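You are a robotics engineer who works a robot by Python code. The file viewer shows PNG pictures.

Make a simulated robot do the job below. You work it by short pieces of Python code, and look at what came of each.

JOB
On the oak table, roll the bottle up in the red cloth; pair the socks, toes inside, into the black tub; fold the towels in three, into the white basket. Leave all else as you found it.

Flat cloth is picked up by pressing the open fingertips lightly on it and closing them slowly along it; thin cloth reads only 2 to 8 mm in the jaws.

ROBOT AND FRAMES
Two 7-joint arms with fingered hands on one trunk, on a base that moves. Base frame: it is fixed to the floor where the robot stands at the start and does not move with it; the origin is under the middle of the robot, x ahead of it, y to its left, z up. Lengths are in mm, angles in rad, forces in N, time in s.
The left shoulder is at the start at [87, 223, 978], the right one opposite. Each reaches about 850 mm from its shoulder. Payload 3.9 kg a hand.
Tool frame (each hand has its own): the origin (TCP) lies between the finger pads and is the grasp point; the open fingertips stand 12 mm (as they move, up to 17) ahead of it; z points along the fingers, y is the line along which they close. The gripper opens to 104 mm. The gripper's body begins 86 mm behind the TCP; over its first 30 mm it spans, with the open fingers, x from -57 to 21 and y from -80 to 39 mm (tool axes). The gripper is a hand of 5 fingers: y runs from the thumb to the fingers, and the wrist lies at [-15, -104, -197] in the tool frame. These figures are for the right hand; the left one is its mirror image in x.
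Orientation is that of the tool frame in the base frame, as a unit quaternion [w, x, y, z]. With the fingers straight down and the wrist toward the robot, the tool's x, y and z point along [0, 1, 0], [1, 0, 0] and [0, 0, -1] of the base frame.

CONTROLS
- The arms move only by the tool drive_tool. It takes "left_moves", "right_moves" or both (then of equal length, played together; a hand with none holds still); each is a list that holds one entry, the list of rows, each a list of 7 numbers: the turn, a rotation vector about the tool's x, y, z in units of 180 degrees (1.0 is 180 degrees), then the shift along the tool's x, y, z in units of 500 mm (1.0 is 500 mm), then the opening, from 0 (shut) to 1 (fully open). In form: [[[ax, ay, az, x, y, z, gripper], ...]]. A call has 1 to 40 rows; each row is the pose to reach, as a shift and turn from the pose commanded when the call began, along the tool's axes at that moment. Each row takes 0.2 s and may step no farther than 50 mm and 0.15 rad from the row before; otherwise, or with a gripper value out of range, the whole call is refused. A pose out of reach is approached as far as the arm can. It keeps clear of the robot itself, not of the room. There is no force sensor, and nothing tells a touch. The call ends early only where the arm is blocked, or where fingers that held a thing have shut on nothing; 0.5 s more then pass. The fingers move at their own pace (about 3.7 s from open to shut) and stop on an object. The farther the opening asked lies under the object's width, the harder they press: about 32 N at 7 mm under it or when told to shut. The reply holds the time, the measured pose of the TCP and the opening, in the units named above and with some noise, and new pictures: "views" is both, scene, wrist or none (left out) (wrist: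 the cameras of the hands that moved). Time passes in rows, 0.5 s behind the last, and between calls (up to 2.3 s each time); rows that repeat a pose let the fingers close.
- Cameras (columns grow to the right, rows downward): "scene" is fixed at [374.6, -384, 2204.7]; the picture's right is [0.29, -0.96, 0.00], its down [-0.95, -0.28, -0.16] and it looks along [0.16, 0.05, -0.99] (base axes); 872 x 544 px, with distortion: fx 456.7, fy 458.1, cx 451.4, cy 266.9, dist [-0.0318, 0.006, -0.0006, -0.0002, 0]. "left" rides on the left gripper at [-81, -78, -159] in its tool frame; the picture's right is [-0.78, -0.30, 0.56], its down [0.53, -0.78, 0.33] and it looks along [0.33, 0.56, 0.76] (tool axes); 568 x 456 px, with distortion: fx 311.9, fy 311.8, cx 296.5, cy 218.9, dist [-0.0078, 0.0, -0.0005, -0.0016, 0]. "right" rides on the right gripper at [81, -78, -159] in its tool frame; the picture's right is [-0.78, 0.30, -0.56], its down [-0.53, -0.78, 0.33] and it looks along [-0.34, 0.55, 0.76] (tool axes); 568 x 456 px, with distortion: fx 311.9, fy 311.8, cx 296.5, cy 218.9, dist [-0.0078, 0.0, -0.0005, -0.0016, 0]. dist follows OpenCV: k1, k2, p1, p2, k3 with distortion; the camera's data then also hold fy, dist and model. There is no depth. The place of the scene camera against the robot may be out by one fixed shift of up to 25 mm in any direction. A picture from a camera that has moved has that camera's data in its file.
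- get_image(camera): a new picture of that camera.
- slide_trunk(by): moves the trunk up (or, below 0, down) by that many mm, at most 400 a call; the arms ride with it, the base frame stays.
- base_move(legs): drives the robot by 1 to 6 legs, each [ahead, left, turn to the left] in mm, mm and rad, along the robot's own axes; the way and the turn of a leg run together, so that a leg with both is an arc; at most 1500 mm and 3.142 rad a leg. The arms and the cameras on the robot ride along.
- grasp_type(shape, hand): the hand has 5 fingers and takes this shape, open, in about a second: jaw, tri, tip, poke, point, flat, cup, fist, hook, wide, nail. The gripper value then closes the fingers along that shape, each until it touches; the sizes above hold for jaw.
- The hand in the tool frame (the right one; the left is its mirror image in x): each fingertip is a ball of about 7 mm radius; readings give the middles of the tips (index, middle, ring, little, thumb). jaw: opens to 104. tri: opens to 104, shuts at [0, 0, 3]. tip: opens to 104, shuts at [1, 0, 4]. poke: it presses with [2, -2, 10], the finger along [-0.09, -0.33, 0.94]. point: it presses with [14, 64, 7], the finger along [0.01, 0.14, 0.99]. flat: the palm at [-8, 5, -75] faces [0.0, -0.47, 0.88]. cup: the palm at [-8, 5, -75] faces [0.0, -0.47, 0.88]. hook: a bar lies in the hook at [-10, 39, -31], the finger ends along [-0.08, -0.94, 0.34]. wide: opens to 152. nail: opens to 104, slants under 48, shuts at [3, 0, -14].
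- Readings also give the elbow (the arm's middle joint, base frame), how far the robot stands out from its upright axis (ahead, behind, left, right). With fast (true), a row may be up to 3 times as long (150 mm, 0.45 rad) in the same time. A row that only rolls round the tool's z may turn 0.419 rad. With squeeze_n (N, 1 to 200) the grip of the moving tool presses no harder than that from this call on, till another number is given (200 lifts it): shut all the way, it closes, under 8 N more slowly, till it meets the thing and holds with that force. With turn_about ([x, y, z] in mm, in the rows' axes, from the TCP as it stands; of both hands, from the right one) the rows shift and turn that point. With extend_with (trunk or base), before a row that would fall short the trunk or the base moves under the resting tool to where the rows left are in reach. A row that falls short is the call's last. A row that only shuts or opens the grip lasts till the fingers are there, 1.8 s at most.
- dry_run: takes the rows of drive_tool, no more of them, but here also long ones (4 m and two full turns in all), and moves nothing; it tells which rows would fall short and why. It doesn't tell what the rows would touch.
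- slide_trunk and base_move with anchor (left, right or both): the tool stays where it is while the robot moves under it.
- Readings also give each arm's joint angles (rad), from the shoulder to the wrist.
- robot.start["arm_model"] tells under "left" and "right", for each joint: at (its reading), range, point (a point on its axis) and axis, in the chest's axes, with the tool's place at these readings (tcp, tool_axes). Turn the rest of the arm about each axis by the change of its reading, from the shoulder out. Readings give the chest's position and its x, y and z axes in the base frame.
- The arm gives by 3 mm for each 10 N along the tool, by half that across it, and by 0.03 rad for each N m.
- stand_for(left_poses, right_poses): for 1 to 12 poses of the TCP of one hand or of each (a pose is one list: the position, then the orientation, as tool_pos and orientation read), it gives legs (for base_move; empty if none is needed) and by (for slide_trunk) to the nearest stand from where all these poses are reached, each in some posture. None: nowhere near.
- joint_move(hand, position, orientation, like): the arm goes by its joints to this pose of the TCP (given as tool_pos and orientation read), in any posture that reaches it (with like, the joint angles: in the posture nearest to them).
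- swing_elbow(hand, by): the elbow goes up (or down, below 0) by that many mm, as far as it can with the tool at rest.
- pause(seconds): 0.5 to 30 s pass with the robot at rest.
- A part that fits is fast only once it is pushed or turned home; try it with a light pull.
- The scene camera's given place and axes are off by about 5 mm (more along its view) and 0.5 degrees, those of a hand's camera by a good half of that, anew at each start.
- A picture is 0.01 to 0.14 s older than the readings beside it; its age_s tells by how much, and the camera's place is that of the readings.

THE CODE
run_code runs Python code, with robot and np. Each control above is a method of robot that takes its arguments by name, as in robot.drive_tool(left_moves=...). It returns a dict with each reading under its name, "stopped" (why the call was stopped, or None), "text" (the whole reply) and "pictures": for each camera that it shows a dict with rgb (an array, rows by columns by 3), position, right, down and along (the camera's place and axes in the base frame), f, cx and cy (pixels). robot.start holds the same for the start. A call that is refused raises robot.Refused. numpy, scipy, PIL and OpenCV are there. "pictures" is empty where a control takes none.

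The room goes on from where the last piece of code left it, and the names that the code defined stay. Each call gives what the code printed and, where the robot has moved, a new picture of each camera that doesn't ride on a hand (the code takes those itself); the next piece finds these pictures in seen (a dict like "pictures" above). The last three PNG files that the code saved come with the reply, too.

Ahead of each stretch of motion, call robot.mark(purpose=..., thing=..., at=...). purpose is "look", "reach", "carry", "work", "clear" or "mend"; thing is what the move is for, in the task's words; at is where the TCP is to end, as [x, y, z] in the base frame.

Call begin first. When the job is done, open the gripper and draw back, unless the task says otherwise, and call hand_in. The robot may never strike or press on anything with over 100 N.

Request:
begin()

```text
The code runs in /workdir/runs/start0.
time: 0.0
left_tool_pos: [583.6, 157.7, 1051.9]
left_orientation: [-0.001, 0.707, 0.707, -0.001]
left_gripper_width: 103.7
left_shape: jaw
left_fingertips: [[-6.2, 58.3, 3.3], [11.1, 58.6, 4.2], [27.6, 59.6, -0.2], [42.6, 56.5, -19.1], [0.6, -59.1, 1.6]]
left_joint angles: [2.297, 0.62, -1.333, 1.55, 1.408, -1.689, 0.902]
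left_elbow: [335.0, 397.0, 1103.0]
right_tool_pos: [405.8, -285.7, 1077.6]
right_orientation: [0.0, 0.706, 0.708, 0.0]
right_gripper_width: 103.7
right_shape: jaw
right_fingertips: [[6.3, 57.8, 2.9], [-11.4, 59.4, 4.0], [-27.7, 58.8, -0.2], [-43.3, 57.4, -18.7], [-0.2, -59.1, 1.3]]
right_joint angles: [2.73, 1.15, -1.485, 2.002, -1.353, 1.801, -2.26]
right_elbow: [182.0, -514.0, 1096.0]
trunk travel left (down, up): [-113.0, 278.0]
robot x, y, heading: [-1.2, -0.2, -0.003]
stands out: [660.0, 440.0, 470.0, 580.0]
chest position: [50.8, -0.7, 987.7]
chest axes: [[0.962, 0.0002, -0.273], [0.0, 1.0, 0.0007], [0.273, -0.0007, 0.962]]
at 0 s; pictures: scene
```

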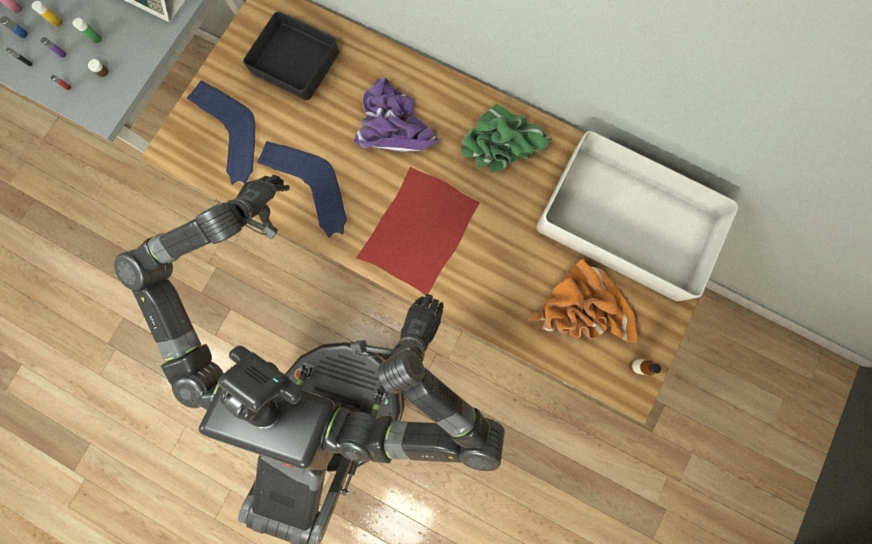

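```python
import cv2, os, json
from PIL import Image
print(robot.start.keys())
for k,v in robot.start.items():
    if k not in ('pictures','text'): print(k, v)
ims={}
for c in ['scene','left','right']:
    r=robot.get_image(camera=c)
    p=r['pictures'][c]
    ims[c]=p
    print(c,{k:v for k,v in p.items() if k!='rgb'})
def save(name,rgb,scale=1,crop=None):
    a=rgb
    if crop is not None:
        x0,y0,x1,y1=crop; a=a[y0:y1,x0:x1]
    if scale!=1: a=cv2.resize(a,None,fx=scale,fy=scale,interpolation=cv2.INTER_CUBIC)
    Image.fromarray(a).save(name)
save('scene.png',ims['scene']['rgb'],2)
save('left.png',ims['left']['rgb'],2)
save('right.png',ims['right']['rgb'],2)
print(os.getcwd())
```

```text
dict_keys(['stopped', 'text', 'time', 'left_tool_pos', 'left_orientation', 'left_gripper_width', 'left_shape', 'left_fingertips', 'left_joint angles', 'left_elbow', 'right_tool_pos', 'right_orientation', 'right_gripper_width', 'right_shape', 'right_fingertips', 'right_joint angles', 'right_elbow', 'trunk travel left (down, up)', 'robot x, y, heading', 'stands out', 'chest position', 'chest axes', 'pictures', 'arm_model'])
stopped None
time 0.0
left_tool_pos [583.6, 157.7, 1051.9]
left_orientation [-0.001, 0.707, 0.707, -0.001]
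left_gripper_width 103.7
left_shape jaw
left_fingertips [[-6.2, 58.3, 3.3], [11.1, 58.6, 4.2], [27.6, 59.6, -0.2], [42.6, 56.5, -19.1], [0.6, -59.1, 1.6]]
left_joint angles [2.297, 0.62, -1.333, 1.55, 1.408, -1.689, 0.902]
left_elbow [335.0, 397.0, 1103.0]
right_tool_pos [405.8, -285.7, 1077.6]
right_orientation [0.0, 0.706, 0.708, 0.0]
right_gripper_width 103.7
right_shape jaw
right_fingertips [[6.3, 57.8, 2.9], [-11.4, 59.4, 4.0], [-27.7, 58.8, -0.2], [-43.3, 57.4, -18.7], [-0.2, -59.1, 1.3]]
right_joint angles [2.73, 1.15, -1.485, 2.002, -1.353, 1.801, -2.26]
right_elbow [182.0, -514.0, 1096.0]
trunk travel left (down, up) [-113.0, 278.0]
robot x, y, heading [-1.2, -0.2, -0.003]
stands out [660.0, 440.0, 470.0, 580.0]
chest position [50.8, -0.7, 987.7]
chest axes [[0.962, 0.0002, -0.273], [0.0, 1.0, 0.0007], [0.273, -0.0007, 0.962]]
arm_model {'left': {'at': [2.29685, 0.61907, -1.33308, 1.55055, 1.40831, -1.6893, 0.90303], 'range': [[-1.15192, 2.96706], [-0.40143, 2.56563], [-2.56563, 2.56563], [0.03491, 2.51327], [-2.86234, 2.86234], [-2.00713, 2.00713], [-3.00197, 3.00197]], 'point': [[37.7, 154.2, 0.1], [37.7, 223.7, 0.0], [97.5, 280.8, 53.3], [242.2, 398.1, 188.5], [281.0, 334.6, 253.5], [337.8, 174.4, 369.2], [381.7, 174.3, 336.0]], 'axis': [[-0.0002, -1.0, 0.0007], [-0.6655, 0.0006, 0.7464], [-0.608, -0.5805, -0.5416], [0.7487, -0.1923, -0.6344], [-0.2763, 0.7793, -0.5624], [-0.4735, -0.6197, -0.626], [-0.7978, 0.0005, 0.603]], 'slides': [False, False, False, False, False, False, False], 'tcp': [492.4, 159.2, 208.2], 'tool_axes': [[0.0001, 1.0, -0.0008], [0.9617, 0.0002, 0.2743], [0.2743, -0.0008, -0.9617]]}, 'right': {'at': [2.72935, 1.14947, -1.48597, 2.00224, -1.35263, 1.80188, -2.2609], 'range': [[-1.15192, 2.96706], [-0.40143, 2.56563], [-2.56563, 2.56563],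 [0.03491, 2.51327], [-2.86234, 2.86234], [-2.00713, 2.00713], [-3.00197, 3.00197]], 'point': [[37.7, -152.8, 0.3], [37.7, -222.4, 0.3], [53.7, -312.0, 37.3], [96.7, -513.1, 140.7], [120.5, -453.5, 215.9], [159.7, -298.8, 345.6], [203.6, -298.9, 312.4]], 'axis': [[-0.0002, -1.0, 0.0007], [0.9171, -0.0004, -0.3987], [0.1628, -0.9124, 0.3756], [-0.9446, -0.0342, 0.3263], [0.1907, 0.7521, 0.6308], [-0.4651, 0.6351, -0.6167], [0.7978, -0.0011, -0.6029]], 'slides': [False, False, False, False, False, False, False], 'tcp': [314.2, -284.1, 184.5], 'tool_axes': [[-0.0003, 1.0, -0.0022], [0.9616, 0.0009, 0.2743], [0.2743, -0.0021, -0.9616]]}}
scene {'position': array([ 374.6, -384. , 2204.7]), 'right': array([ 0.2853, -0.9584,  0.    ]), 'down': array([-0.9454, -0.2814, -0.1647]), 'along': array([ 0.1578,  0.047 , -0.9863]), 'f': 456.7, 'cx': 451.4, 'cy': 266.9, 'fy': 458.1, 'dist': array([-0.0318,  0.006 , -0.0006, -0.0002,  0.    ]), 'model': 'radial', 'age_s': 0.119}
left {'position': array([ 503.9,   76.8, 1211.5]), 'right': array([-0.2965, -0.7762, -0.5564]), 'down': array([-0.7768,  0.535 , -0.3323]), 'along': array([ 0.5556,  0.3337, -0.7615]), 'f': 311.9, 'cx': 296.5, 'cy': 218.9, 'fy': 311.8, 'dist': array([-0.0078,  0.    , -0.0005, -0.0016,  0.    ]), 'model': 'radial', 'age_s': 0.138}
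right {'position': array([ 328.9, -204.9, 1236.7]), 'right': array([ 0.2965, -0.7752,  0.5578]), 'down': array([-0.7767, -0.5356, -0.3314]), 'along': array([ 0.5557, -0.335 , -0.7609]), 'f': 311.9, 'cx': 296.5, 'cy': 218.9, 'fy': 311.8, 'dist': array([-0.0078,  0.    , -0.0005, -0.0016,  0.    ]), 'model': 'radial', 'age_s': 0.142}
/workdir/runs/start0
at 0 s; pictures: scene.png, left.png, right.png
```

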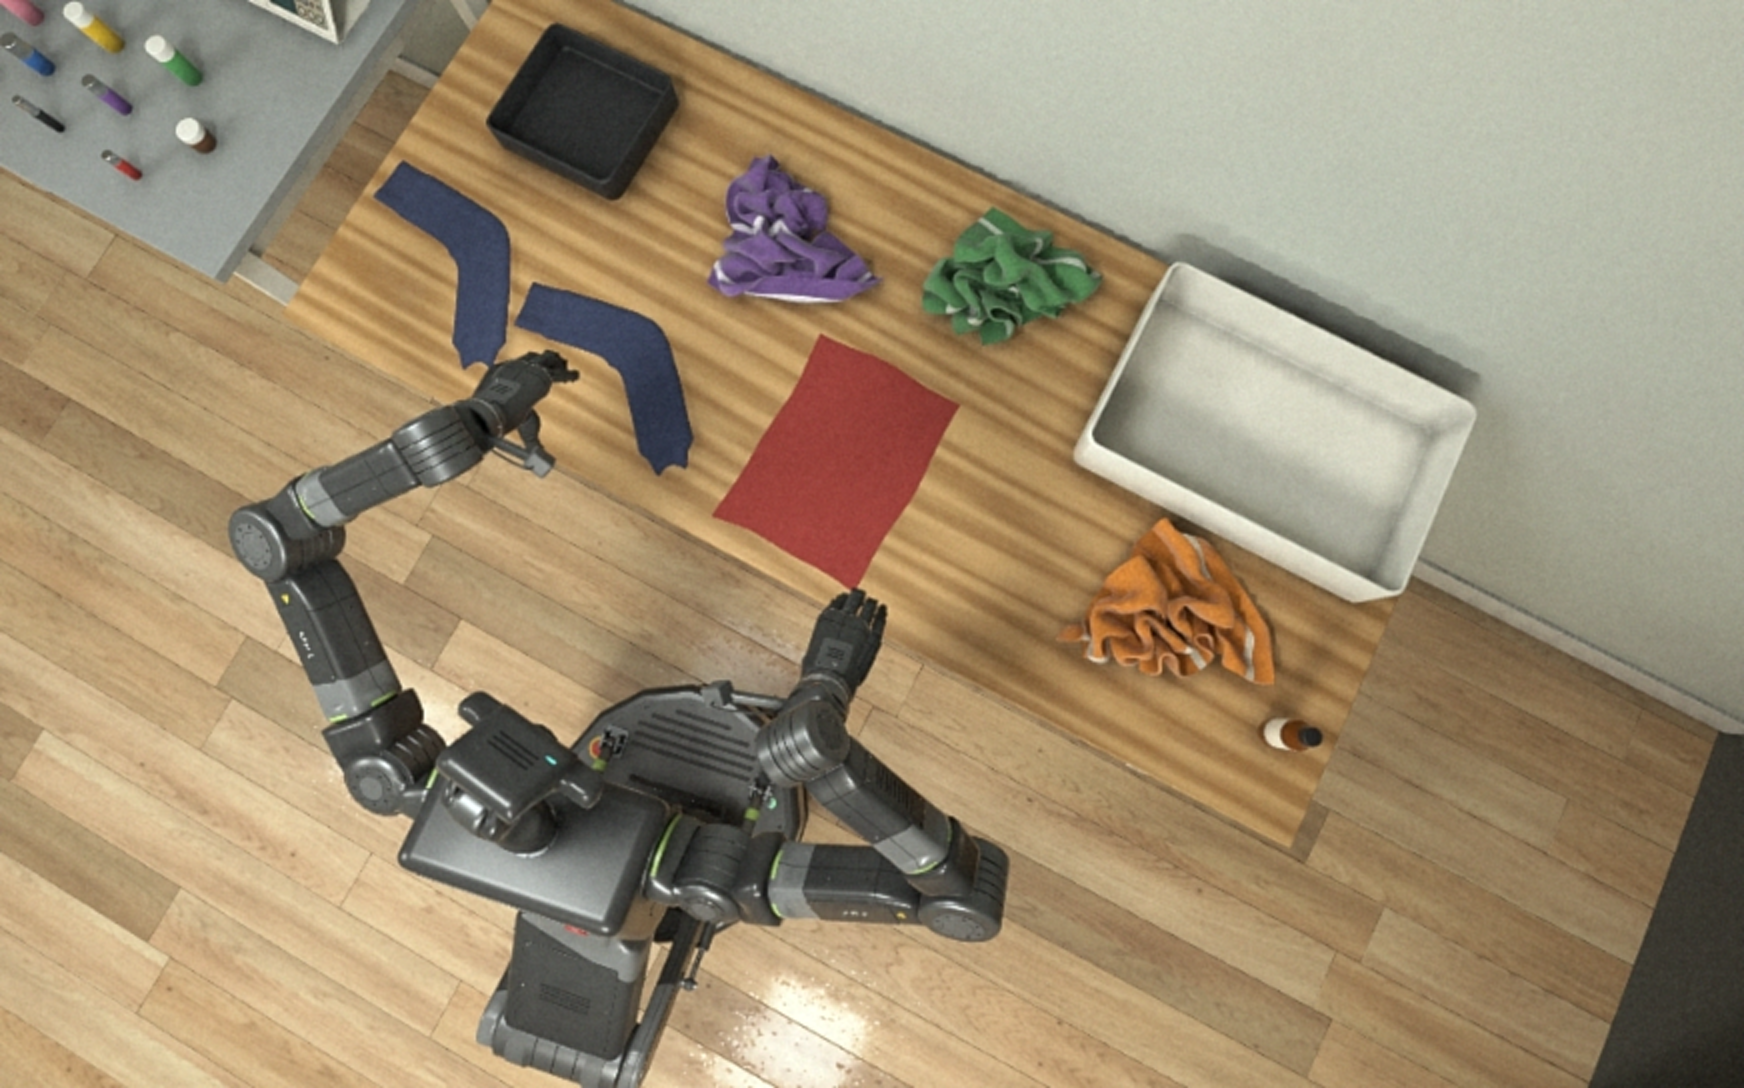

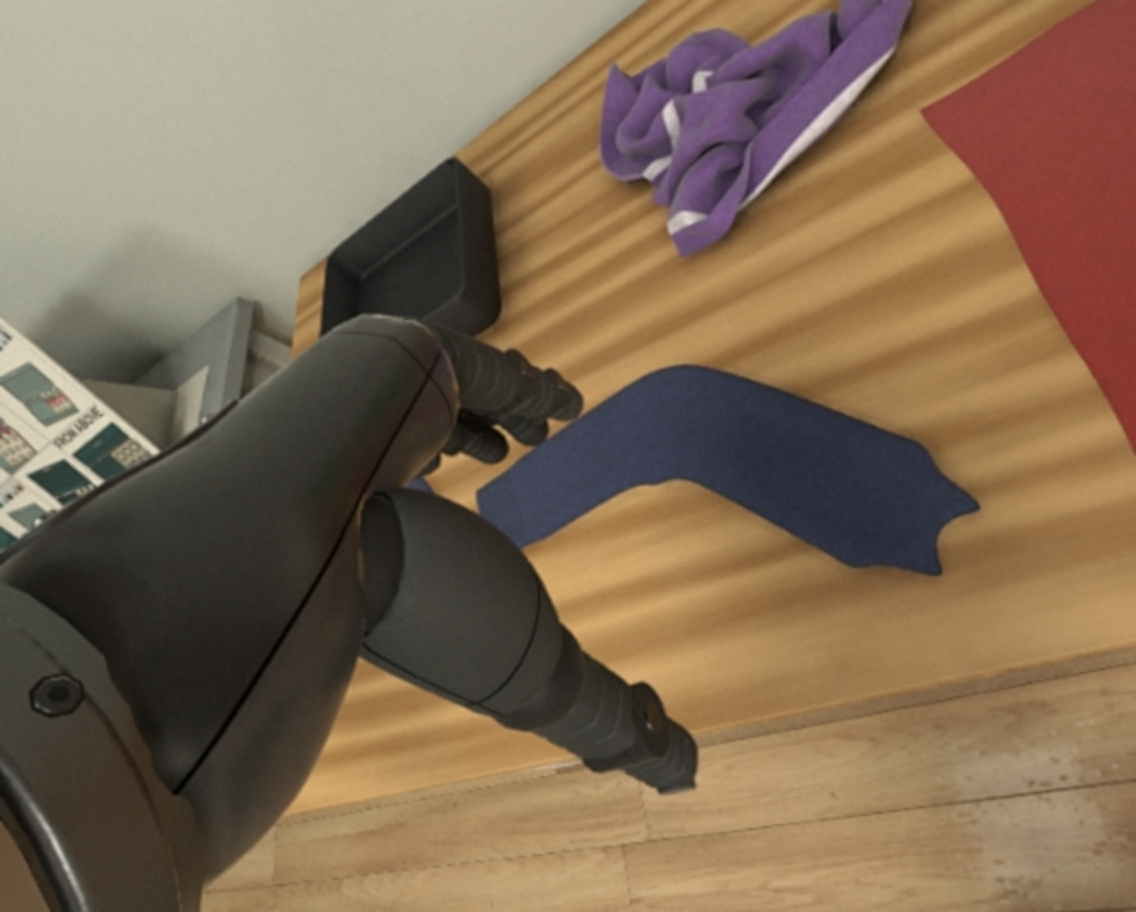

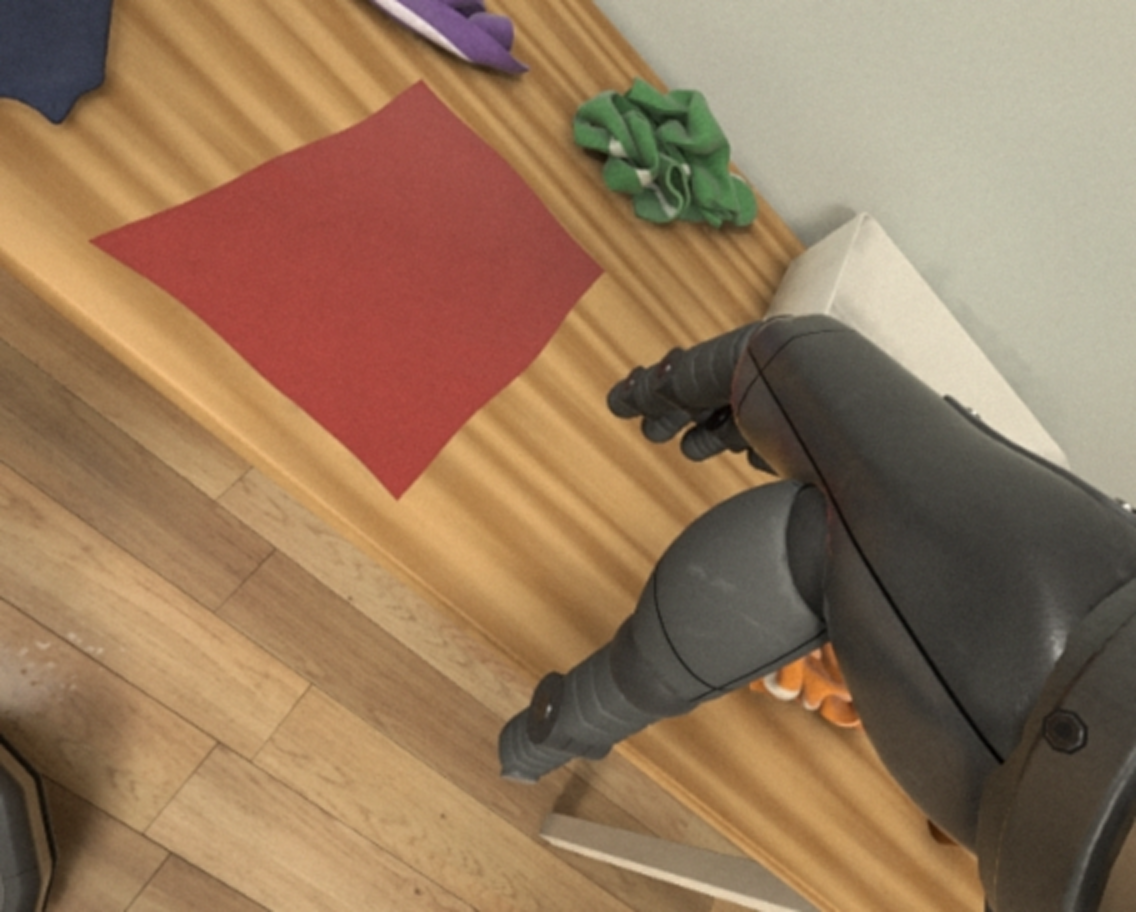

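```python
from scipy.spatial.transform import Rotation as Rot
def K(p): return np.array([[p['f'],0,p['cx']],[0,p['fy'],p['cy']],[0,0,1.]])
def Rc(p): return np.array([p['right'],p['down'],p['along']])
def ray(p,uv):
    n=cv2.undistortPoints(np.array([[uv]],float),K(p),p['dist'])[0,0]
    d=Rc(p).T@np.array([n[0],n[1],1.]); return np.array(p['position']),d/np.linalg.norm(d)
def onz(p,uv,z):
    o,d=ray(p,uv); return o+d*(z-o[2])/d[2]
def proj(p,X):
    X=np.atleast_2d(np.array(X,float)); c=(X-p['position'])@Rc(p).T
    return cv2.projectPoints(c,np.zeros(3),np.zeros(3),K(p),p['dist'])[0][:,0]
def tri(obs):
    A=np.zeros((3,3));b=np.zeros(3);rs=[]
    for p,uv in obs:
        o,d=ray(p,uv);M=np.eye(3)-np.outer(d,d);A+=M;b+=M@o;rs.append((o,M))
    X=np.linalg.solve(A,b)
    return X,[round(float(np.linalg.norm(M@(X-o))),1) for o,M in rs]
np.set_printoptions(precision=1,suppress=True,linewidth=160)
S,L,R=ims['scene'],ims['left'],ims['right']
h=lambda x,y:((x-0.5)/2,(y-0.5)/2)
print('far-left',tri([(S,h(821,335)),(L,h(920,109)),(R,h(422,79))]))
print('far-left LR',tri([(L,h(920,109)),(R,h(422,79))]))
print('far-right',tri([(S,h(960,406)),(R,h(606,271))]))
print('near-left',tri([(S,h(713,515)),(R,h(89,241))]))
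print('near-right',tri([(S,h(855,590)),(R,h(398,500))]))
print('sock toe',tri([(S,h(659,475)),(L,h(941,574))]), tri([(S,h(686,466)),(L,h(979,508))]))
print('sock toe',tri([(R,h(60,124)),(L,h(979,508))]))
print('purple tip',tri([(S,h(881,281)),(R,h(529,70))]))
```

```text
far-left (array([876.6, -93.2, 805. ]), [5.4, 4.6, 1.9])
far-left LR (array([884.7, -91.9, 800.2]), [0.7, 0.7])
far-right (array([ 821.5, -341.4,  812.2]), [4.1, 4.1])
near-left (array([542.1, -27.8, 815.6]), [1.2, 1.2])
near-right (array([ 494.8, -269.8,  816.6]), [2.4, 2.4])
sock toe (array([582.5,  82.4, 793.2]), [1.5, 1.5]) (array([606.6,  44.6, 796.5]), [0.1, 0.1])
sock toe (array([609.8,  42.7, 797.5]), [3.7, 3.7])
purple tip (array([ 980.1, -165.2,  824.9]), [1.1, 1.1])
at 0 s; pictures: none, as the robot has not moved
```

```python
ZT=800.
pairs=[('FL',h(821,335),R,h(422,79)),('FL',h(821,335),L,h(920,109)),('FR',h(960,406),R,h(606,271)),('NL',h(713,515),R,h(89,241)),('NR',h(855,590),R,h(398,500)),('t1',h(659,475),L,h(941,574)),('t2',h(686,466),L,h(979,508))]
for n,s,c,u in pairs:
    a=onz(S,s,ZT);b=onz(c,u,ZT);print(n,a,b,b-a)
def ortho(p,x0,x1,y0,y1,z=None,s=1.0,grid=100,ret=False):
    # image: up = +x, left = +y
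    z=ZT if z is None else z
    xs=np.arange(x1,x0,-1/s);ys=np.arange(y1,y0,-1/s)
    Y,X=np.meshgrid(ys,xs)
    P=np.stack([X,Y,np.full_like(X,z)],-1).reshape(-1,3)
    c=(P-p['position'])@Rc(p).T
    zc=np.maximum(c[:,2],1e-3);xn=c[:,0]/zc;yn=c[:,1]/zc
    k1,k2,p1,p2,k3=p['dist'];r2=xn*xn+yn*yn;rad=1+k1*r2+k2*r2*r2
    xd=xn*rad+2*p1*xn*yn+p2*(r2+2*xn*xn);yd=yn*rad+p1*(r2+2*yn*yn)+2*p2*xn*yn
    u=(p['f']*xd+p['cx']);v=(p['fy']*yd+p['cy']);bad=(c[:,2]<1)|(r2>4);u[bad]=-10
    im=cv2.remap(p['rgb'],u.reshape(X.shape).astype(np.float32),v.reshape(X.shape).astype(np.float32),cv2.INTER_CUBIC)
    if grid:
        im=im.copy();ov=im.copy()
        for x in np.arange(np.ceil(x0/grid)*grid,x1,grid):
            r=int(round((x1-x)*s));cv2.line(ov,(0,r),(im.shape[1],r),(0,255,255),1)
        for y in np.arange(np.ceil(y0/grid)*grid,y1,grid):
            c_=int(round((y1-y)*s));cv2.line(ov,(c_,0),(c_,im.shape[0]),(0,255,255),1)
        im=cv2.addWeighted(ov,0.35,im,0.65,0)
        for x in np.arange(np.ceil(x0/grid)*grid,x1,grid):
            r=int(round((x1-x)*s));cv2.putText(im,str(int(x)),(2,r-2),cv2.FONT_HERSHEY_SIMPLEX,0.45,(0,0,0),1,cv2.LINE_AA)
        for y in np.arange(np.ceil(y0/grid)*grid,y1,grid):
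            c_=int(round((y1-y)*s));cv2.putText(im,str(int(y)),(c_+2,12),cv2.FONT_HERSHEY_SIMPLEX,0.45,(0,0,0),1,cv2.LINE_AA)
    return im
Image.fromarray(ortho(S,100,1500,-1300,900,s=0.8)).save('map.png')
save('bottle.png',S['rgb'],10,(610,340,690,400))
```

```text
FL [874.1 -96.1 800. ] [886.1 -91.9 800. ] [11.9  4.2  0. ]
FL [874.1 -96.1 800. ] [884.  -91.6 800. ] [9.9 4.6 0. ]
FR [ 823.7 -344.8  800. ] [ 837.9 -341.7  800. ] [14.2  3.1  0. ]
NL [543.5 -22.6 800. ] [550.4 -22.5 800. ] [6.8 0.1 0. ]
NR [ 494.7 -270.4  800. ] [ 502.9 -270.4  800. ] [8.2 0.  0. ]
t1 [579.9  79.8 800. ] [582.7  82.5 800. ] [ 2.8  2.7 -0. ]
t2 [605.9  43.5 800. ] [605.9  44.9 800. ] [ 0.   1.4 -0. ]
at 0 s; pictures: map.png, bottle.png
```

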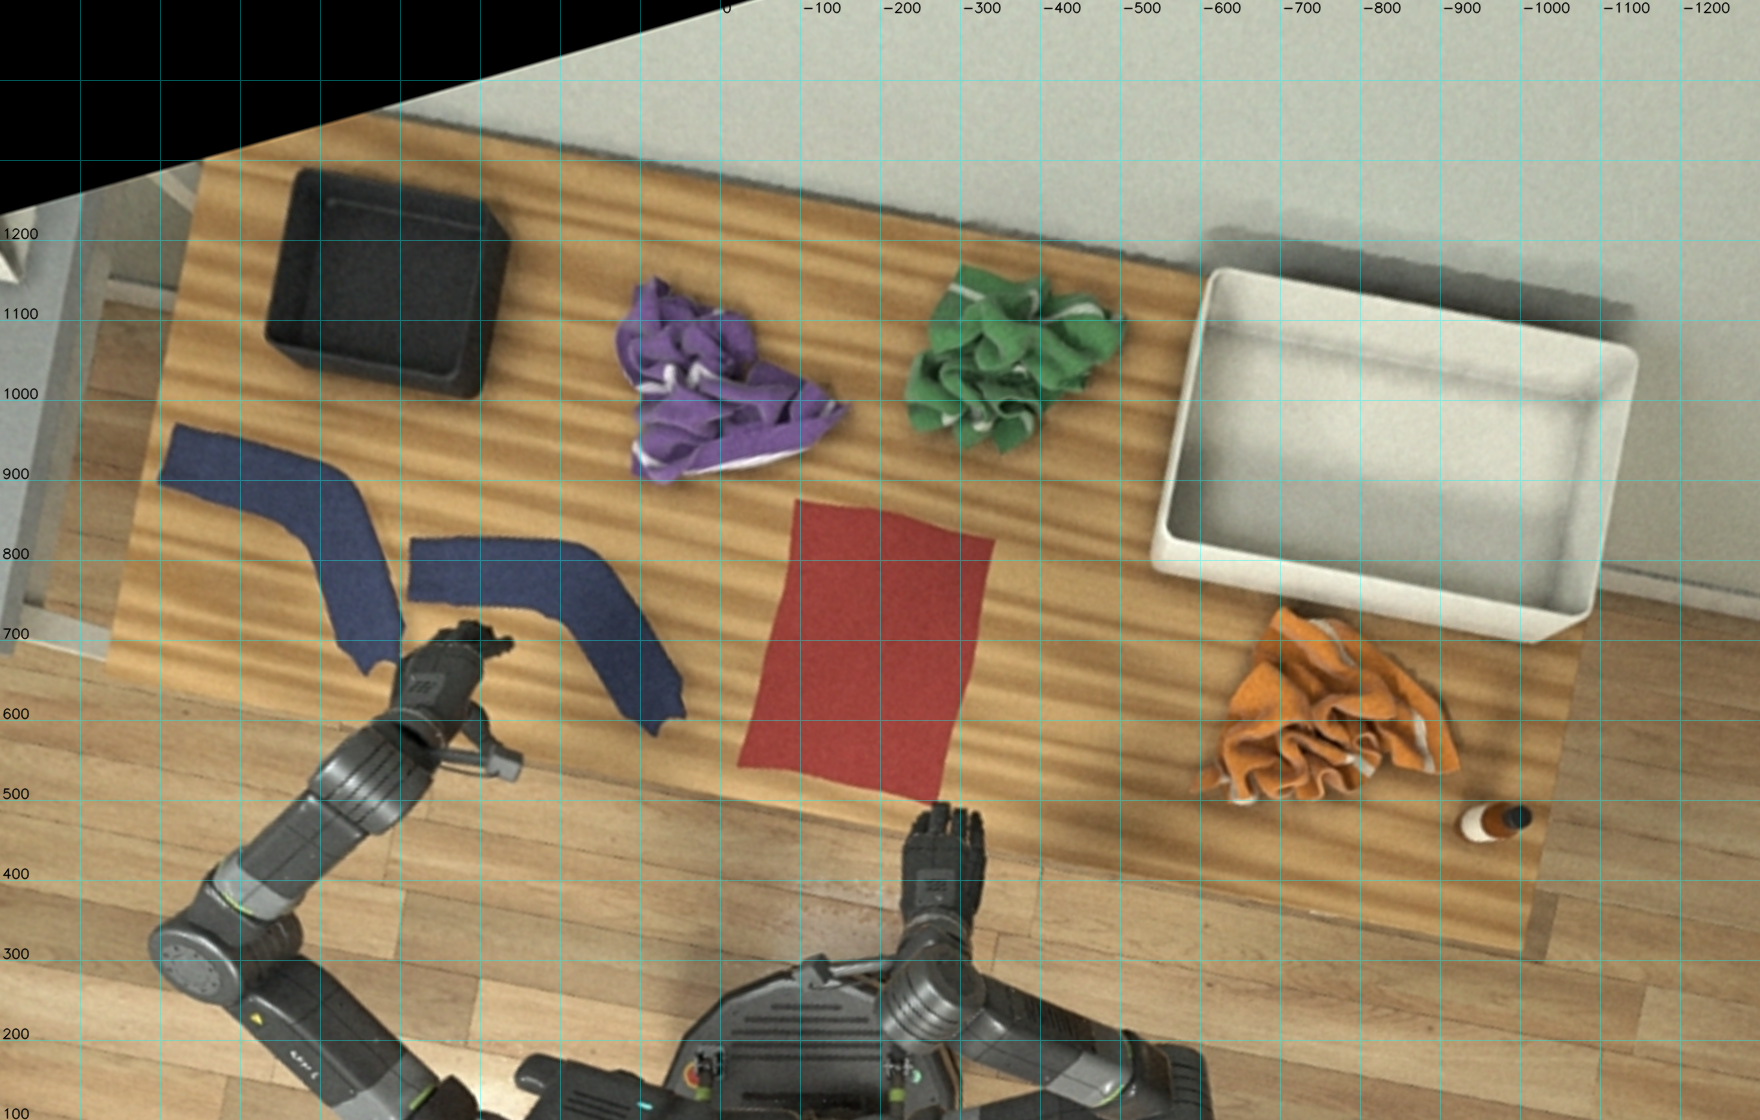

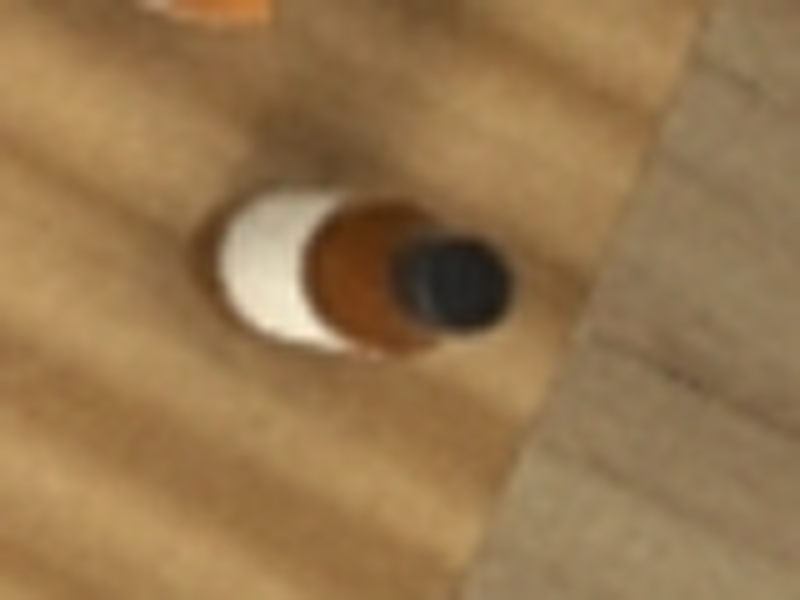

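```python
# table edge fit from hand cameras and scene
print([onz(L,h(*u),ZT) for u in [(300,812),(560,762),(900,688),(1130,645)]])
print([onz(R,h(*u),ZT) for u in [(0,245),(250,445),(480,625),(800,875)]])
print([onz(S,h(*u),ZT) for u in [(287,310),(700,530),(1000,690),(1293,846),(1392,600),(620,2),(1170,262)]])
AM=robot.start['arm_model']
def fk(hand,q):
    m=AM[hand];Rm=np.eye(3);t=np.zeros(3);pts=[];axs=[]
    for i in range(7):
        a=np.array(m['axis'][i]);a/=np.linalg.norm(a);p=np.array(m['point'][i])
        pts.append(Rm@p+t);axs.append(Rm@a)
        r=Rot.from_rotvec(a*(q[i]-m['at'][i])).as_matrix()
        t=Rm@(p-r@p)+t;Rm=Rm@r
    return Rm@np.array(m['tcp'])+t,Rm@np.array(m['tool_axes']).T,np.array(pts),np.array(axs)
for hd in ['left','right']:
    P=np.array(AM[hd]['point']);print(np.linalg.norm(np.diff(P,axis=0),axis=1),np.linalg.norm(P[3]-P[1]),np.linalg.norm(P[5]-P[3]))
print([m for m in dir(robot) if not m.startswith('_')])
```

```text
[array([638. , 677.9, 800. ]), array([579.9, 374.1, 800. ]), array([537.7, 134.9, 800. ]), array([515.2,  27.6, 800. ])]
[array([517.6,   4.7, 800. ]), array([ 485.4, -169.9,  800. ]), array([ 451.1, -365.9,  800. ]), array([ 386.8, -730. ,  800. ])]
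[array([667.4, 764.4, 800. ]), array([515.2, -10.7, 800. ]), array([ 412.2, -526. ,  800. ]), array([  315. , -1007.2,   800. ]), array([  716.9, -1074.9,   800. ]), array([1360. ,  426.5,  800. ]), array([1159.9, -609.3,  800. ])]
[ 69.5  98.4 230.2  98.8 205.6  55. ] 328.2801547459121 303.0404923438451
[ 69.6  98.3 230.2  98.9 205.6  55. ] 328.17624837882465 303.1130152269942
['Refused', 'start']
at 0 s; pictures: none, as the robot has not moved
```

```python
TH=-0.188
RT=Rot.from_euler('z',TH).as_matrix()   # table axes (a,b,z) in base frame
OT=RT@np.array([500.,0,0])
def T2B(p): return RT@np.array(p,float)+OT
def B2T(p): return (np.array(p,float)-OT)@RT
def tcam(p):
    q=dict(p);q['position']=B2T(p['position'])
    for k in ('right','down','along'): q[k]=RT.T@np.array(p[k])
    q.setdefault('fy',q['f']);q.setdefault('dist',np.zeros(5))
    return q
SSH=np.array([7.,2.,0.])  # scene shift (base frame)
def scam(p):
    q=dict(p);q['position']=np.array(p['position'])+SSH;return tcam(q)
D0=np.array([[0,1,0],[1,0,0],[0,0,-1.]]).T  # fingers down, wrist toward robot
def rx(d):return Rot.from_euler('x',d,degrees=True).as_matrix()
def ry(d):return Rot.from_euler('y',d,degrees=True).as_matrix()
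def rz(d):return Rot.from_euler('z',d,degrees=True).as_matrix()
def ori(yaw=0,pitch=0,roll=0):
    # yaw: fingers' side turns to the left; pitch>0: fingers point forward (wrist lower, nearer); roll>0: fingers point to the left
    return rz(yaw)@ry(-pitch)@rx(roll)@D0
from scipy.optimize import least_squares
def chest_T(ra,rb,dz=0,head=0,bow=0.276):
    Rh=rz(np.degrees(head));return np.array([ra,rb,0])+Rh@np.array([52,0,987.7+dz]),Rh@ry(np.degrees(bow))
def ik(hand,p,Rm,ch,q0=None,n=8,seed=0):
    cp,cR=ch;pt=cR.T@(np.array(p)-cp);Rt=cR.T@Rm;rg=np.array(AM[hand]['range']);mid=rg.mean(1);half=(rg[:,1]-rg[:,0])/2
    rs=np.random.RandomState(seed);best=None
    for i in range(n):
        q=np.array(q0 if (q0 is not None and i==0) else (AM[hand]['at'] if i<=1 else mid+half*rs.uniform(-.7,.7,7)),float)
        for it in range(60):
            tp,tR,pts,axs=fk(hand,q);e=np.r_[(pt-tp)/300,Rot.from_matrix(Rt@tR.T).as_rotvec()]
            J=np.vstack([np.cross(axs,tp-pts).T/300,axs.T]);Ji=J.T@np.linalg.inv(J@J.T+1e-3*np.eye(6))
            g=-((q-mid)/half)**5*0.3*(it<50)
            dq=Ji@e+(np.eye(7)-Ji@J)@g;dq*=min(1,0.5/ (np.abs(dq).max()+1e-9));q=np.clip(q+dq,rg[:,0],rg[:,1])
        tp,tR,pts,axs=fk(hand,q);err=np.linalg.norm(pt-tp)+300*np.linalg.norm(Rot.from_matrix(Rt@tR.T).as_rotvec())
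        mg=np.min(np.minimum(q-rg[:,0],rg[:,1]-q));r=dict(q=q,err=err,mg=mg,elbow=cR@pts[3]+cp)
        if err<3 and i==0 and q0 is not None: return r
        if best is None or (err<3,mg if err<3 else -err)>(best['err']<3,best['mg'] if best['err']<3 else -best['err']): best=r
    return best
def f2(x):return np.array2string(np.array(x),precision=2,suppress_small=True)
St=scam(S)
Image.fromarray(ortho(St,-100,900,-1050,1000,s=0.85)).save('map.png')
print(B2T([0,0,0]),B2T([479,-943,800]))
for dz in [0,120,240]:
  ch=chest_T(-330,-250,dz);print('dz',dz)
  for nm,hd,p,Rm in [('grasp y0','right',[140,-837,860],ori(0,0,0)),
     ('side y0','right',[140,-837,860],rz(0)@ry(20)@np.array([[0,0,1],[0,-1,0],[1,0,0.]]).T),
     ('side y-30','right',[140,-837,860],rz(-30)@ry(20)@np.array([[0,0,1],[0,-1,0],[1,0,0.]]).T),
     ('lay','right',[180,-50,826],ori(0,0,-20)),
     ('pinchR','right',[55,-150,812],ori(20)),('pinchL','left',[55,50,812],ori(-20)),
     ('flatL','left',[80,-50,900],ori(0,28)),('flatR','right',[80,-50,900],ori(0,28)),('flatL2','left',[450,-50,900],ori(0,28))]:
    r=ik(hd,p,Rm,ch,q0=AM[hd]['at'],n=3);print(nm,round(r['err']),round(r['mg'],2),f2(r['q']),r['elbow'])
```

```text
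[-500.   -0.    0.] [ 146.8 -836.9  800. ]
dz 0
grasp y0 2 0.0 [ 0.31  1.32  0.52  1.56 -1.77  1.47  3.  ] [-221.5 -792.5  908.2]
side y0 0 0.01 [ 0.1   0.6   0.78  2.17 -2.85  1.11 -1.41] [-273.5 -670.1  717.8]
side y-30 0 0.34 [ 0.67  0.06  0.65  2.17 -0.64 -1.24  1.55] [-102.3 -503.7  682.4]
lay 89 0.0 [ 2.12 -0.4  -1.75  1.02 -1.88  1.68 -1.78] [  42.2 -326.3 1053.4]
pinchR 0 0.39 [ 2.22  0.06 -1.73  2.13 -1.97  1.38 -1.32] [  65.1 -471.9 1094.4]
pinchL 0 0.03 [ 1.53  1.71 -1.14  2.49  1.39 -1.04  0.52] [-264.4  300.8  993.3]
flatL 208 0.0 [ 0.82 -0.02 -0.02  2.51 -2.86  2.01  3.  ] [-54.4 -33.7 708. ]
flatR 12 0.0 [ 2.52 -0.4  -1.72  1.76 -1.98  1.69 -0.96] [  -9.9 -326.1 1158.3]
flatL2 0 1.0 [ 1.71  0.61 -1.2   1.39  0.6  -1.01  0.87] [ 35.5 146.9 947.2]
dz 120
grasp y0 0 0.17 [ 0.36  0.94  0.56  1.58 -2.1   1.5   2.83] [-208.3 -742.6  914.5]
side y0 0 0.05 [ 0.31  0.1   0.91  2.01 -2.82  0.85 -2.04] [-218.3 -522.   774.2]
side y-30 0 0.3 [ 0.48 -0.1   0.73  2.01 -0.71 -0.87  1.78] [-160.  -453.2  780.5]
lay 104 0.0 [ 1.79 -0.4  -1.81  0.99 -2.16  1.64 -1.71] [  51.5 -326.6 1076. ]
pinchR 0 0.4 [ 1.93  0.   -1.94  2.09 -2.33  1.38 -1.21] [  85.2 -453.8 1119.7]
pinchL 0 0.07 [ 1.13  1.65 -1.27  2.44  0.83 -0.73  0.75] [-242.4  301.9 1105.6]
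flatL 220 0.0 [ 1.04  1.25 -1.25  2.51 -0.06 -1.56  1.47] [-152.4  278.4 1014.1]
flatR 70 0.0 [ 2.08 -0.4  -1.9   1.75 -2.31  1.85 -0.87] [  45.6 -326.9 1161. ]
flatL2 0 1.01 [ 1.48  0.61 -1.2   1.38  0.37 -0.86  1.01] [  22.2  145.  1004.1]
dz 240
grasp y0 0 0.36 [ 0.31  0.73  0.55  1.46 -2.22  1.3   2.64] [-215.6 -699.8  982.6]
side y0 0 0.24 [ 0.24  0.03  0.9   1.71 -2.62  0.47 -2.28] [-239.2 -496.5  890.5]
side y-30 0 0.02 [ 0.85 -0.38  1.38  1.71 -0.22 -0.2   0.93] [ -69.7 -367.7  958.7]
lay 152 0.0 [ 1.45 -0.4  -1.87  0.78 -2.45  1.52 -1.73] [  27.6 -326.9 1099.3]
pinchR 0 0.21 [ 1.61 -0.01 -2.09  1.9  -2.65  1.34 -1.23] [  74.5 -453.1 1132.1]
pinchL 0 0.3 [ 0.79  1.44 -1.3   2.22  0.32 -0.59  1.02] [-206.8  296.2 1166.8]
flatL 0 0.01 [ 0.5   1.07 -1.14  2.51 -0.53 -1.32  1.49] [-195.   253.1 1051.7]
flatR 0 0.01 [ 0.35 -0.39 -1.18  1.59 -1.09 -1.42  1.03] [-212.4 -329.7  923.7]
flatL2 0 0.92 [ 1.27  0.52 -1.18  1.2   0.1  -0.67  1.15] [   8.6  121.4 1064.9]
at 0 s; pictures: map.png
```

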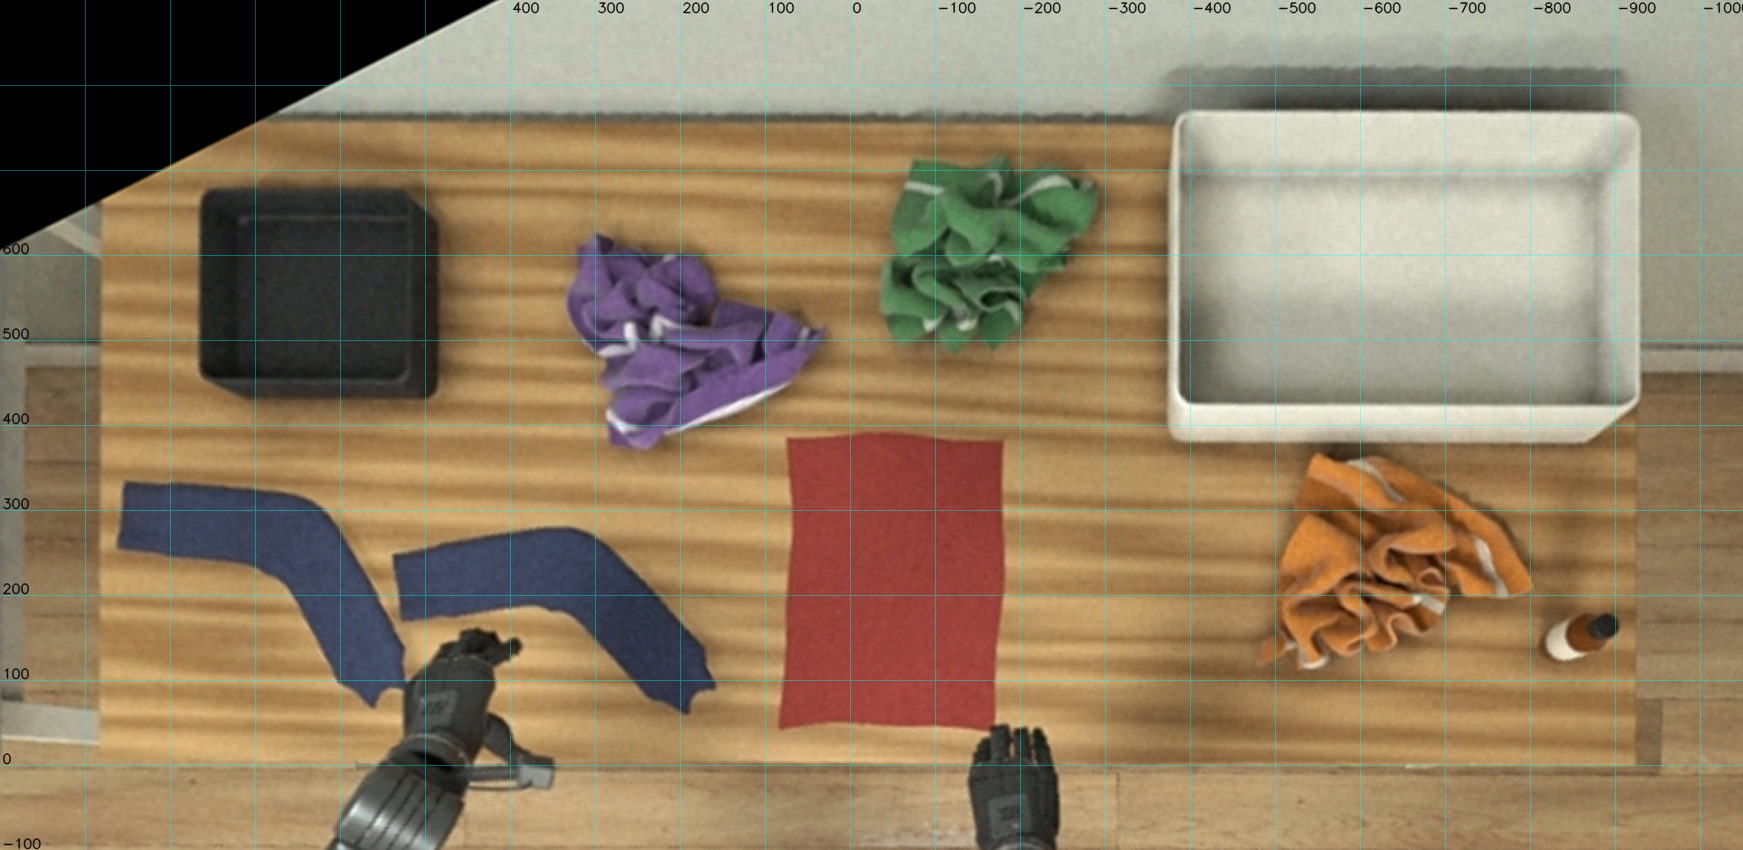

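```python
SIDE=np.array([[0,0,1],[0,-1,0],[1,0,0.]]).T
qn=[1.5,0.6,-1.2,1.5,0.5,-1.2,0.9]
for dz in [120,200]:
  for rb in [-330,-420,-500]:
    ch=chest_T(-470,rb,dz)
    for yw in [0,-20]:
      r=ik('right',[147,-837,862],rz(yw)@ry(18)@SIDE,ch,q0=qn,n=1);print(dz,rb,yw,round(r['err']),round(r['mg'],2),f2(r['q']),r['elbow'])
  for ra,rb in [(-470,0),(-400,0),(-400,60),(-470,60)]:
    ch=chest_T(ra,rb,dz);print('dz',dz,ra,rb)
    for nm,hd,p,Rm in [('lay','right',[180,-50,826],ori(0,0,-18)),
     ('pinchR','right',[70,-150,812],ori(20)),('pinchL','left',[70,50,812],ori(-20)),('endR','right',[230,-150,830],ori(20,-20)),('endL','left',[230,50,830],ori(-20,-20)),
     ('flatR','right',[100,-50,870],ori(15,28)),('flatR2','right',[480,-50,870],ori(15,28))]:
      r=ik(hd,p,Rm,ch,q0=qn,n=1);print('  ',nm,round(r['err']),round(r['mg'],2),f2(r['q']),r['elbow'])
```

```text
120 -330 0 0 0.62 [ 0.46  0.22  0.39  1.79 -0.29 -0.78  1.77] [-304.1 -630.2  788.6]
120 -330 -20 0 0.46 [ 0.59  0.06  0.33  1.71 -0.88 -0.96  2.12] [-261.4 -577.2  793.5]
120 -420 0 0 0.5 [ 0.42  0.1   0.21  1.91 -0.54 -0.89  1.93] [-314.3 -680.6  778.9]
120 -420 -20 0 0.41 [ 0.55  0.01  0.09  1.78 -1.03 -1.15  2.26] [-274.6 -646.5  787.6]
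120 -500 0 0 0.45 [ 0.41  0.04 -0.    1.95 -0.76 -1.02  2.09] [-317.9 -737.1  776.2]
120 -500 -20 0 0.36 [ 0.55 -0.04 -0.12  1.77 -1.15 -1.32  2.36] [-274.2 -706.   788.2]
dz 120 -470 0
   lay 0 0.5 [ 1.68  0.21 -1.57  1.37  0.71 -1.5   1.11] [ -62.  -272.4 1043.1]
   pinchR 0 0.5 [ 1.33  0.86 -1.24  2.02  0.79 -1.18  0.81] [-179.8 -458.7  992.4]
   pinchL 0 0.57 [ 1.44  0.58 -1.38  1.94  0.71 -1.29  1.02] [-118.3  386.9  989.3]
   endR 0 0.69 [ 1.66  0.31 -1.3   0.84  1.25 -1.32  0.16] [ -68.1 -303.2 1044.6]
   endL 0 0.46 [ 1.68  0.06 -1.31  0.67  1.2  -1.31  0.24] [ -57.   224.8 1049.2]
   flatR 0 0.39 [ 1.15  0.61 -1.15  2.13  0.09 -1.26  1.1 ] [-161.2 -394.6  926.3]
   flatR2 130 0.05 [ 1.59 -0.11 -1.55  0.08  1.86 -0.25 -0.35] [ -68.4 -167.8 1016.7]
dz 120 -400 0
   lay 0 0.43 [ 1.78  0.28 -1.74  1.67  0.8  -1.58  1.36] [   7.8 -293.5 1074. ]
   pinchR 0 0.24 [ 1.28  0.96 -1.26  2.27  0.7  -1.25  0.97] [-137.1 -480.3  994.4]
   pinchL 0 0.33 [ 1.45  0.63 -1.47  2.18  0.64 -1.4   1.21] [-55.7 400.7 993.2]
   endR 0 0.68 [ 1.65  0.53 -1.4   1.32  1.27 -1.33  0.44] [ -24.  -371.6 1045.7]
   endL 0 0.67 [ 1.68  0.3  -1.44  1.21  1.24 -1.34  0.57] [   3.7  300.  1047.8]
   flatR 0 0.16 [ 1.04  0.62 -1.15  2.35 -0.02 -1.43  1.11] [-114.8 -398.4  903. ]
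   flatR2 5 0.09 [ 1.65 -0.12 -1.06  0.13  1.1  -0.3  -0.09] [   7.1 -165.4 1044.3]
dz 120 -400 60
   lay 0 0.44 [ 1.74  0.46 -1.69  1.79  0.74 -1.57  1.29] [ -11.4 -290.2 1063.4]
   pinchR 0 0.25 [ 1.18  1.15 -1.15  2.27  0.8  -1.11  0.81] [-188.2 -454.  1011.7]
   pinchL 0 0.43 [ 1.53  0.43 -1.55  2.08  0.64 -1.44  1.32] [ -21.   402.8 1002.3]
   endR 0 0.69 [ 1.63  0.65 -1.37  1.33  1.3  -1.32  0.32] [ -44.3 -345.1 1044.7]
   endL 0 0.53 [ 1.69  0.13 -1.45  1.08  1.22 -1.34  0.61] [  12.1  307.4 1049.2]
   flatR 0 0.1 [ 1.02  0.86 -1.11  2.41  0.05 -1.26  1.16] [-151.6 -399.9  937.6]
   flatR2 0 0.31 [ 1.6   0.07 -1.09  0.35  1.12 -0.36 -0.06] [   9.  -166.7 1028.3]
dz 120 -470 60
   lay 0 0.52 [ 1.65  0.38 -1.54  1.49  0.69 -1.48  1.06] [ -75.7 -265.3 1038.5]
   pinchR 0 0.5 [ 1.27  1.01 -1.16  2.01  0.89 -1.08  0.67] [-219.  -431.  1002.4]
   pinchL 0 0.67 [ 1.49  0.41 -1.44  1.85  0.69 -1.33  1.11] [-91.  394.8 993.1]
   endR 0 0.69 [ 1.65  0.41 -1.28  0.86  1.28 -1.32  0.06] [ -78.9 -277.  1044. ]
   endL 0 0.24 [ 1.71 -0.16 -1.27  0.39  1.17 -1.27  0.19] [ -63.5  212.5 1059.4]
   flatR 0 0.33 [ 1.12  0.8  -1.1   2.18  0.16 -1.12  1.1 ] [-195.4 -386.1  946.2]
   flatR2 87 0.07 [ 1.62 -0.03 -1.39  0.1   1.88 -0.27 -0.54] [ -62.4 -132.9 1027.8]
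200 -330 0 0 0.52 [ 0.43  0.12  0.46  1.6  -0.38 -0.52  1.8 ] [-313.1 -599.1  860.3]
200 -330 -20 0 0.39 [ 0.55 -0.01  0.4   1.52 -1.07 -0.75  2.34] [-274.5 -555.9  867.6]
200 -420 0 0 0.41 [ 0.37  0.    0.28  1.73 -0.69 -0.63  2.05] [-331.5 -649.5  853.6]
200 -420 -20 0 0.38 [ 0.48 -0.02  0.12  1.59 -1.16 -1.01  2.5 ] [-295.3 -638.   861.2]
200 -500 0 0 0.38 [ 0.33 -0.03  0.05  1.77 -0.93 -0.79  2.28] [-342.6 -715.4  852. ]
200 -500 -20 0 0.35 [ 0.48 -0.05 -0.1   1.58 -1.23 -1.21  2.6 ] [-295.7 -705.   861.6]
dz 200 -470 0
   lay 0 0.56 [ 1.43  0.18 -1.44  1.27  0.45 -1.45  1.05] [ -82.5 -260.3 1048.3]
   pinchR 0 0.6 [ 1.11  0.81 -1.2   1.91  0.62 -1.06  0.78] [-198.5 -446.6 1023.2]
   pinchL 0 0.68 [ 1.18  0.54 -1.29  1.84  0.51 -1.21  0.93] [-148.7  375.6 1003.1]
   endR 0 0.65 [ 1.52  0.25 -1.23  0.72  1.15 -1.2   0.09] [ -74.4 -285.  1080.9]
   endL 0 0.39 [ 1.55 -0.01 -1.25  0.51  1.1  -1.18  0.16] [ -66.3  201.6 1089.4]
   flatR 0 0.51 [ 0.94  0.58 -1.13  2.   -0.11 -1.09  1.1 ] [-200.1 -385.9  958.7]
   flatR2 98 0.19 [ 1.58 -0.04 -1.96  0.23  1.64 -0.08  0.25] [ -68.8 -189.3 1084.3]
dz 200 -400 0
   lay 0 0.43 [ 1.47  0.27 -1.59  1.58  0.51 -1.58  1.27] [ -12.8 -290.3 1060.3]
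   pinchR 0 0.36 [ 1.01  0.91 -1.21  2.15  0.49 -1.13  0.92] [-160.9 -469.4 1023.1]
   pinchL 0 0.44 [ 1.12  0.6  -1.34  2.07  0.4  -1.33  1.07] [-99.  392.8 993.4]
   endR 0 0.76 [ 1.47  0.49 -1.33  1.25  1.13 -1.24  0.39] [ -32.7 -359.8 1073. ]
   endL 0 0.66 [ 1.5   0.26 -1.37  1.13  1.08 -1.26  0.53] [  -7.5  288.4 1072.5]
   flatR 0 0.3 [ 0.77  0.61 -1.12  2.21 -0.24 -1.21  1.09] [-169.7 -394.3  937. ]
   flatR2 24 0.14 [ 1.56 -0.08 -1.73  0.18  1.57 -0.13  0.09] [  -1.  -175.4 1083.2]
dz 200 -400 60
   lay 0 0.46 [ 1.43  0.44 -1.53  1.69  0.47 -1.55  1.2 ] [ -33.  -284.1 1054.4]
   pinchR 0 0.37 [ 0.96  1.08 -1.15  2.15  0.58 -0.97  0.82] [-198.  -443.6 1052.4]
   pinchL 0 0.54 [ 1.17  0.42 -1.41  1.97  0.37 -1.4   1.14] [-69.4 398.6 988.1]
   endR 0 0.78 [ 1.45  0.61 -1.29  1.26  1.17 -1.23  0.28] [ -51.  -333.1 1074.9]
   endL 0 0.5 [ 1.52  0.1  -1.39  1.    1.06 -1.26  0.56] [  -0.1  295.3 1074.9]
   flatR 0 0.24 [ 0.77  0.83 -1.1   2.27 -0.19 -1.08  1.18] [-191.4 -391.5  975.9]
   flatR2 22 0.02 [ 1.53 -0.06 -1.08  0.05  1.76 -0.21 -0.76] [   0.9 -123.8 1085.7]
dz 200 -470 60
   lay 0 0.58 [ 1.4   0.34 -1.41  1.39  0.45 -1.42  1.  ] [ -95.  -252.4 1045.8]
   pinchR 0 0.61 [ 1.08  0.96 -1.15  1.91  0.72 -0.95  0.66] [-229.3 -419.5 1042.1]
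   pinchL 0 0.74 [ 1.22  0.37 -1.35  1.74  0.47 -1.26  1.  ] [-125.3  385.   999.4]
   endR 0 0.71 [ 1.51  0.36 -1.21  0.74  1.18 -1.2  -0.  ] [ -83.3 -258.9 1081. ]
   endL 9 0.0 [ 1.62 -0.32 -1.19  0.03  1.1  -1.07  0.01] [ -82.8  161.6 1118.3]
   flatR 0 0.46 [ 0.92  0.76 -1.09  2.05 -0.06 -0.97  1.13] [-224.8 -375.4  983.6]
   flatR2 96 0.06 [ 1.5  -0.04 -1.21  0.1   1.88 -0.17 -0.74] [ -71.7 -129.8 1075.1]
at 0 s; pictures: none, as the robot has not moved
```

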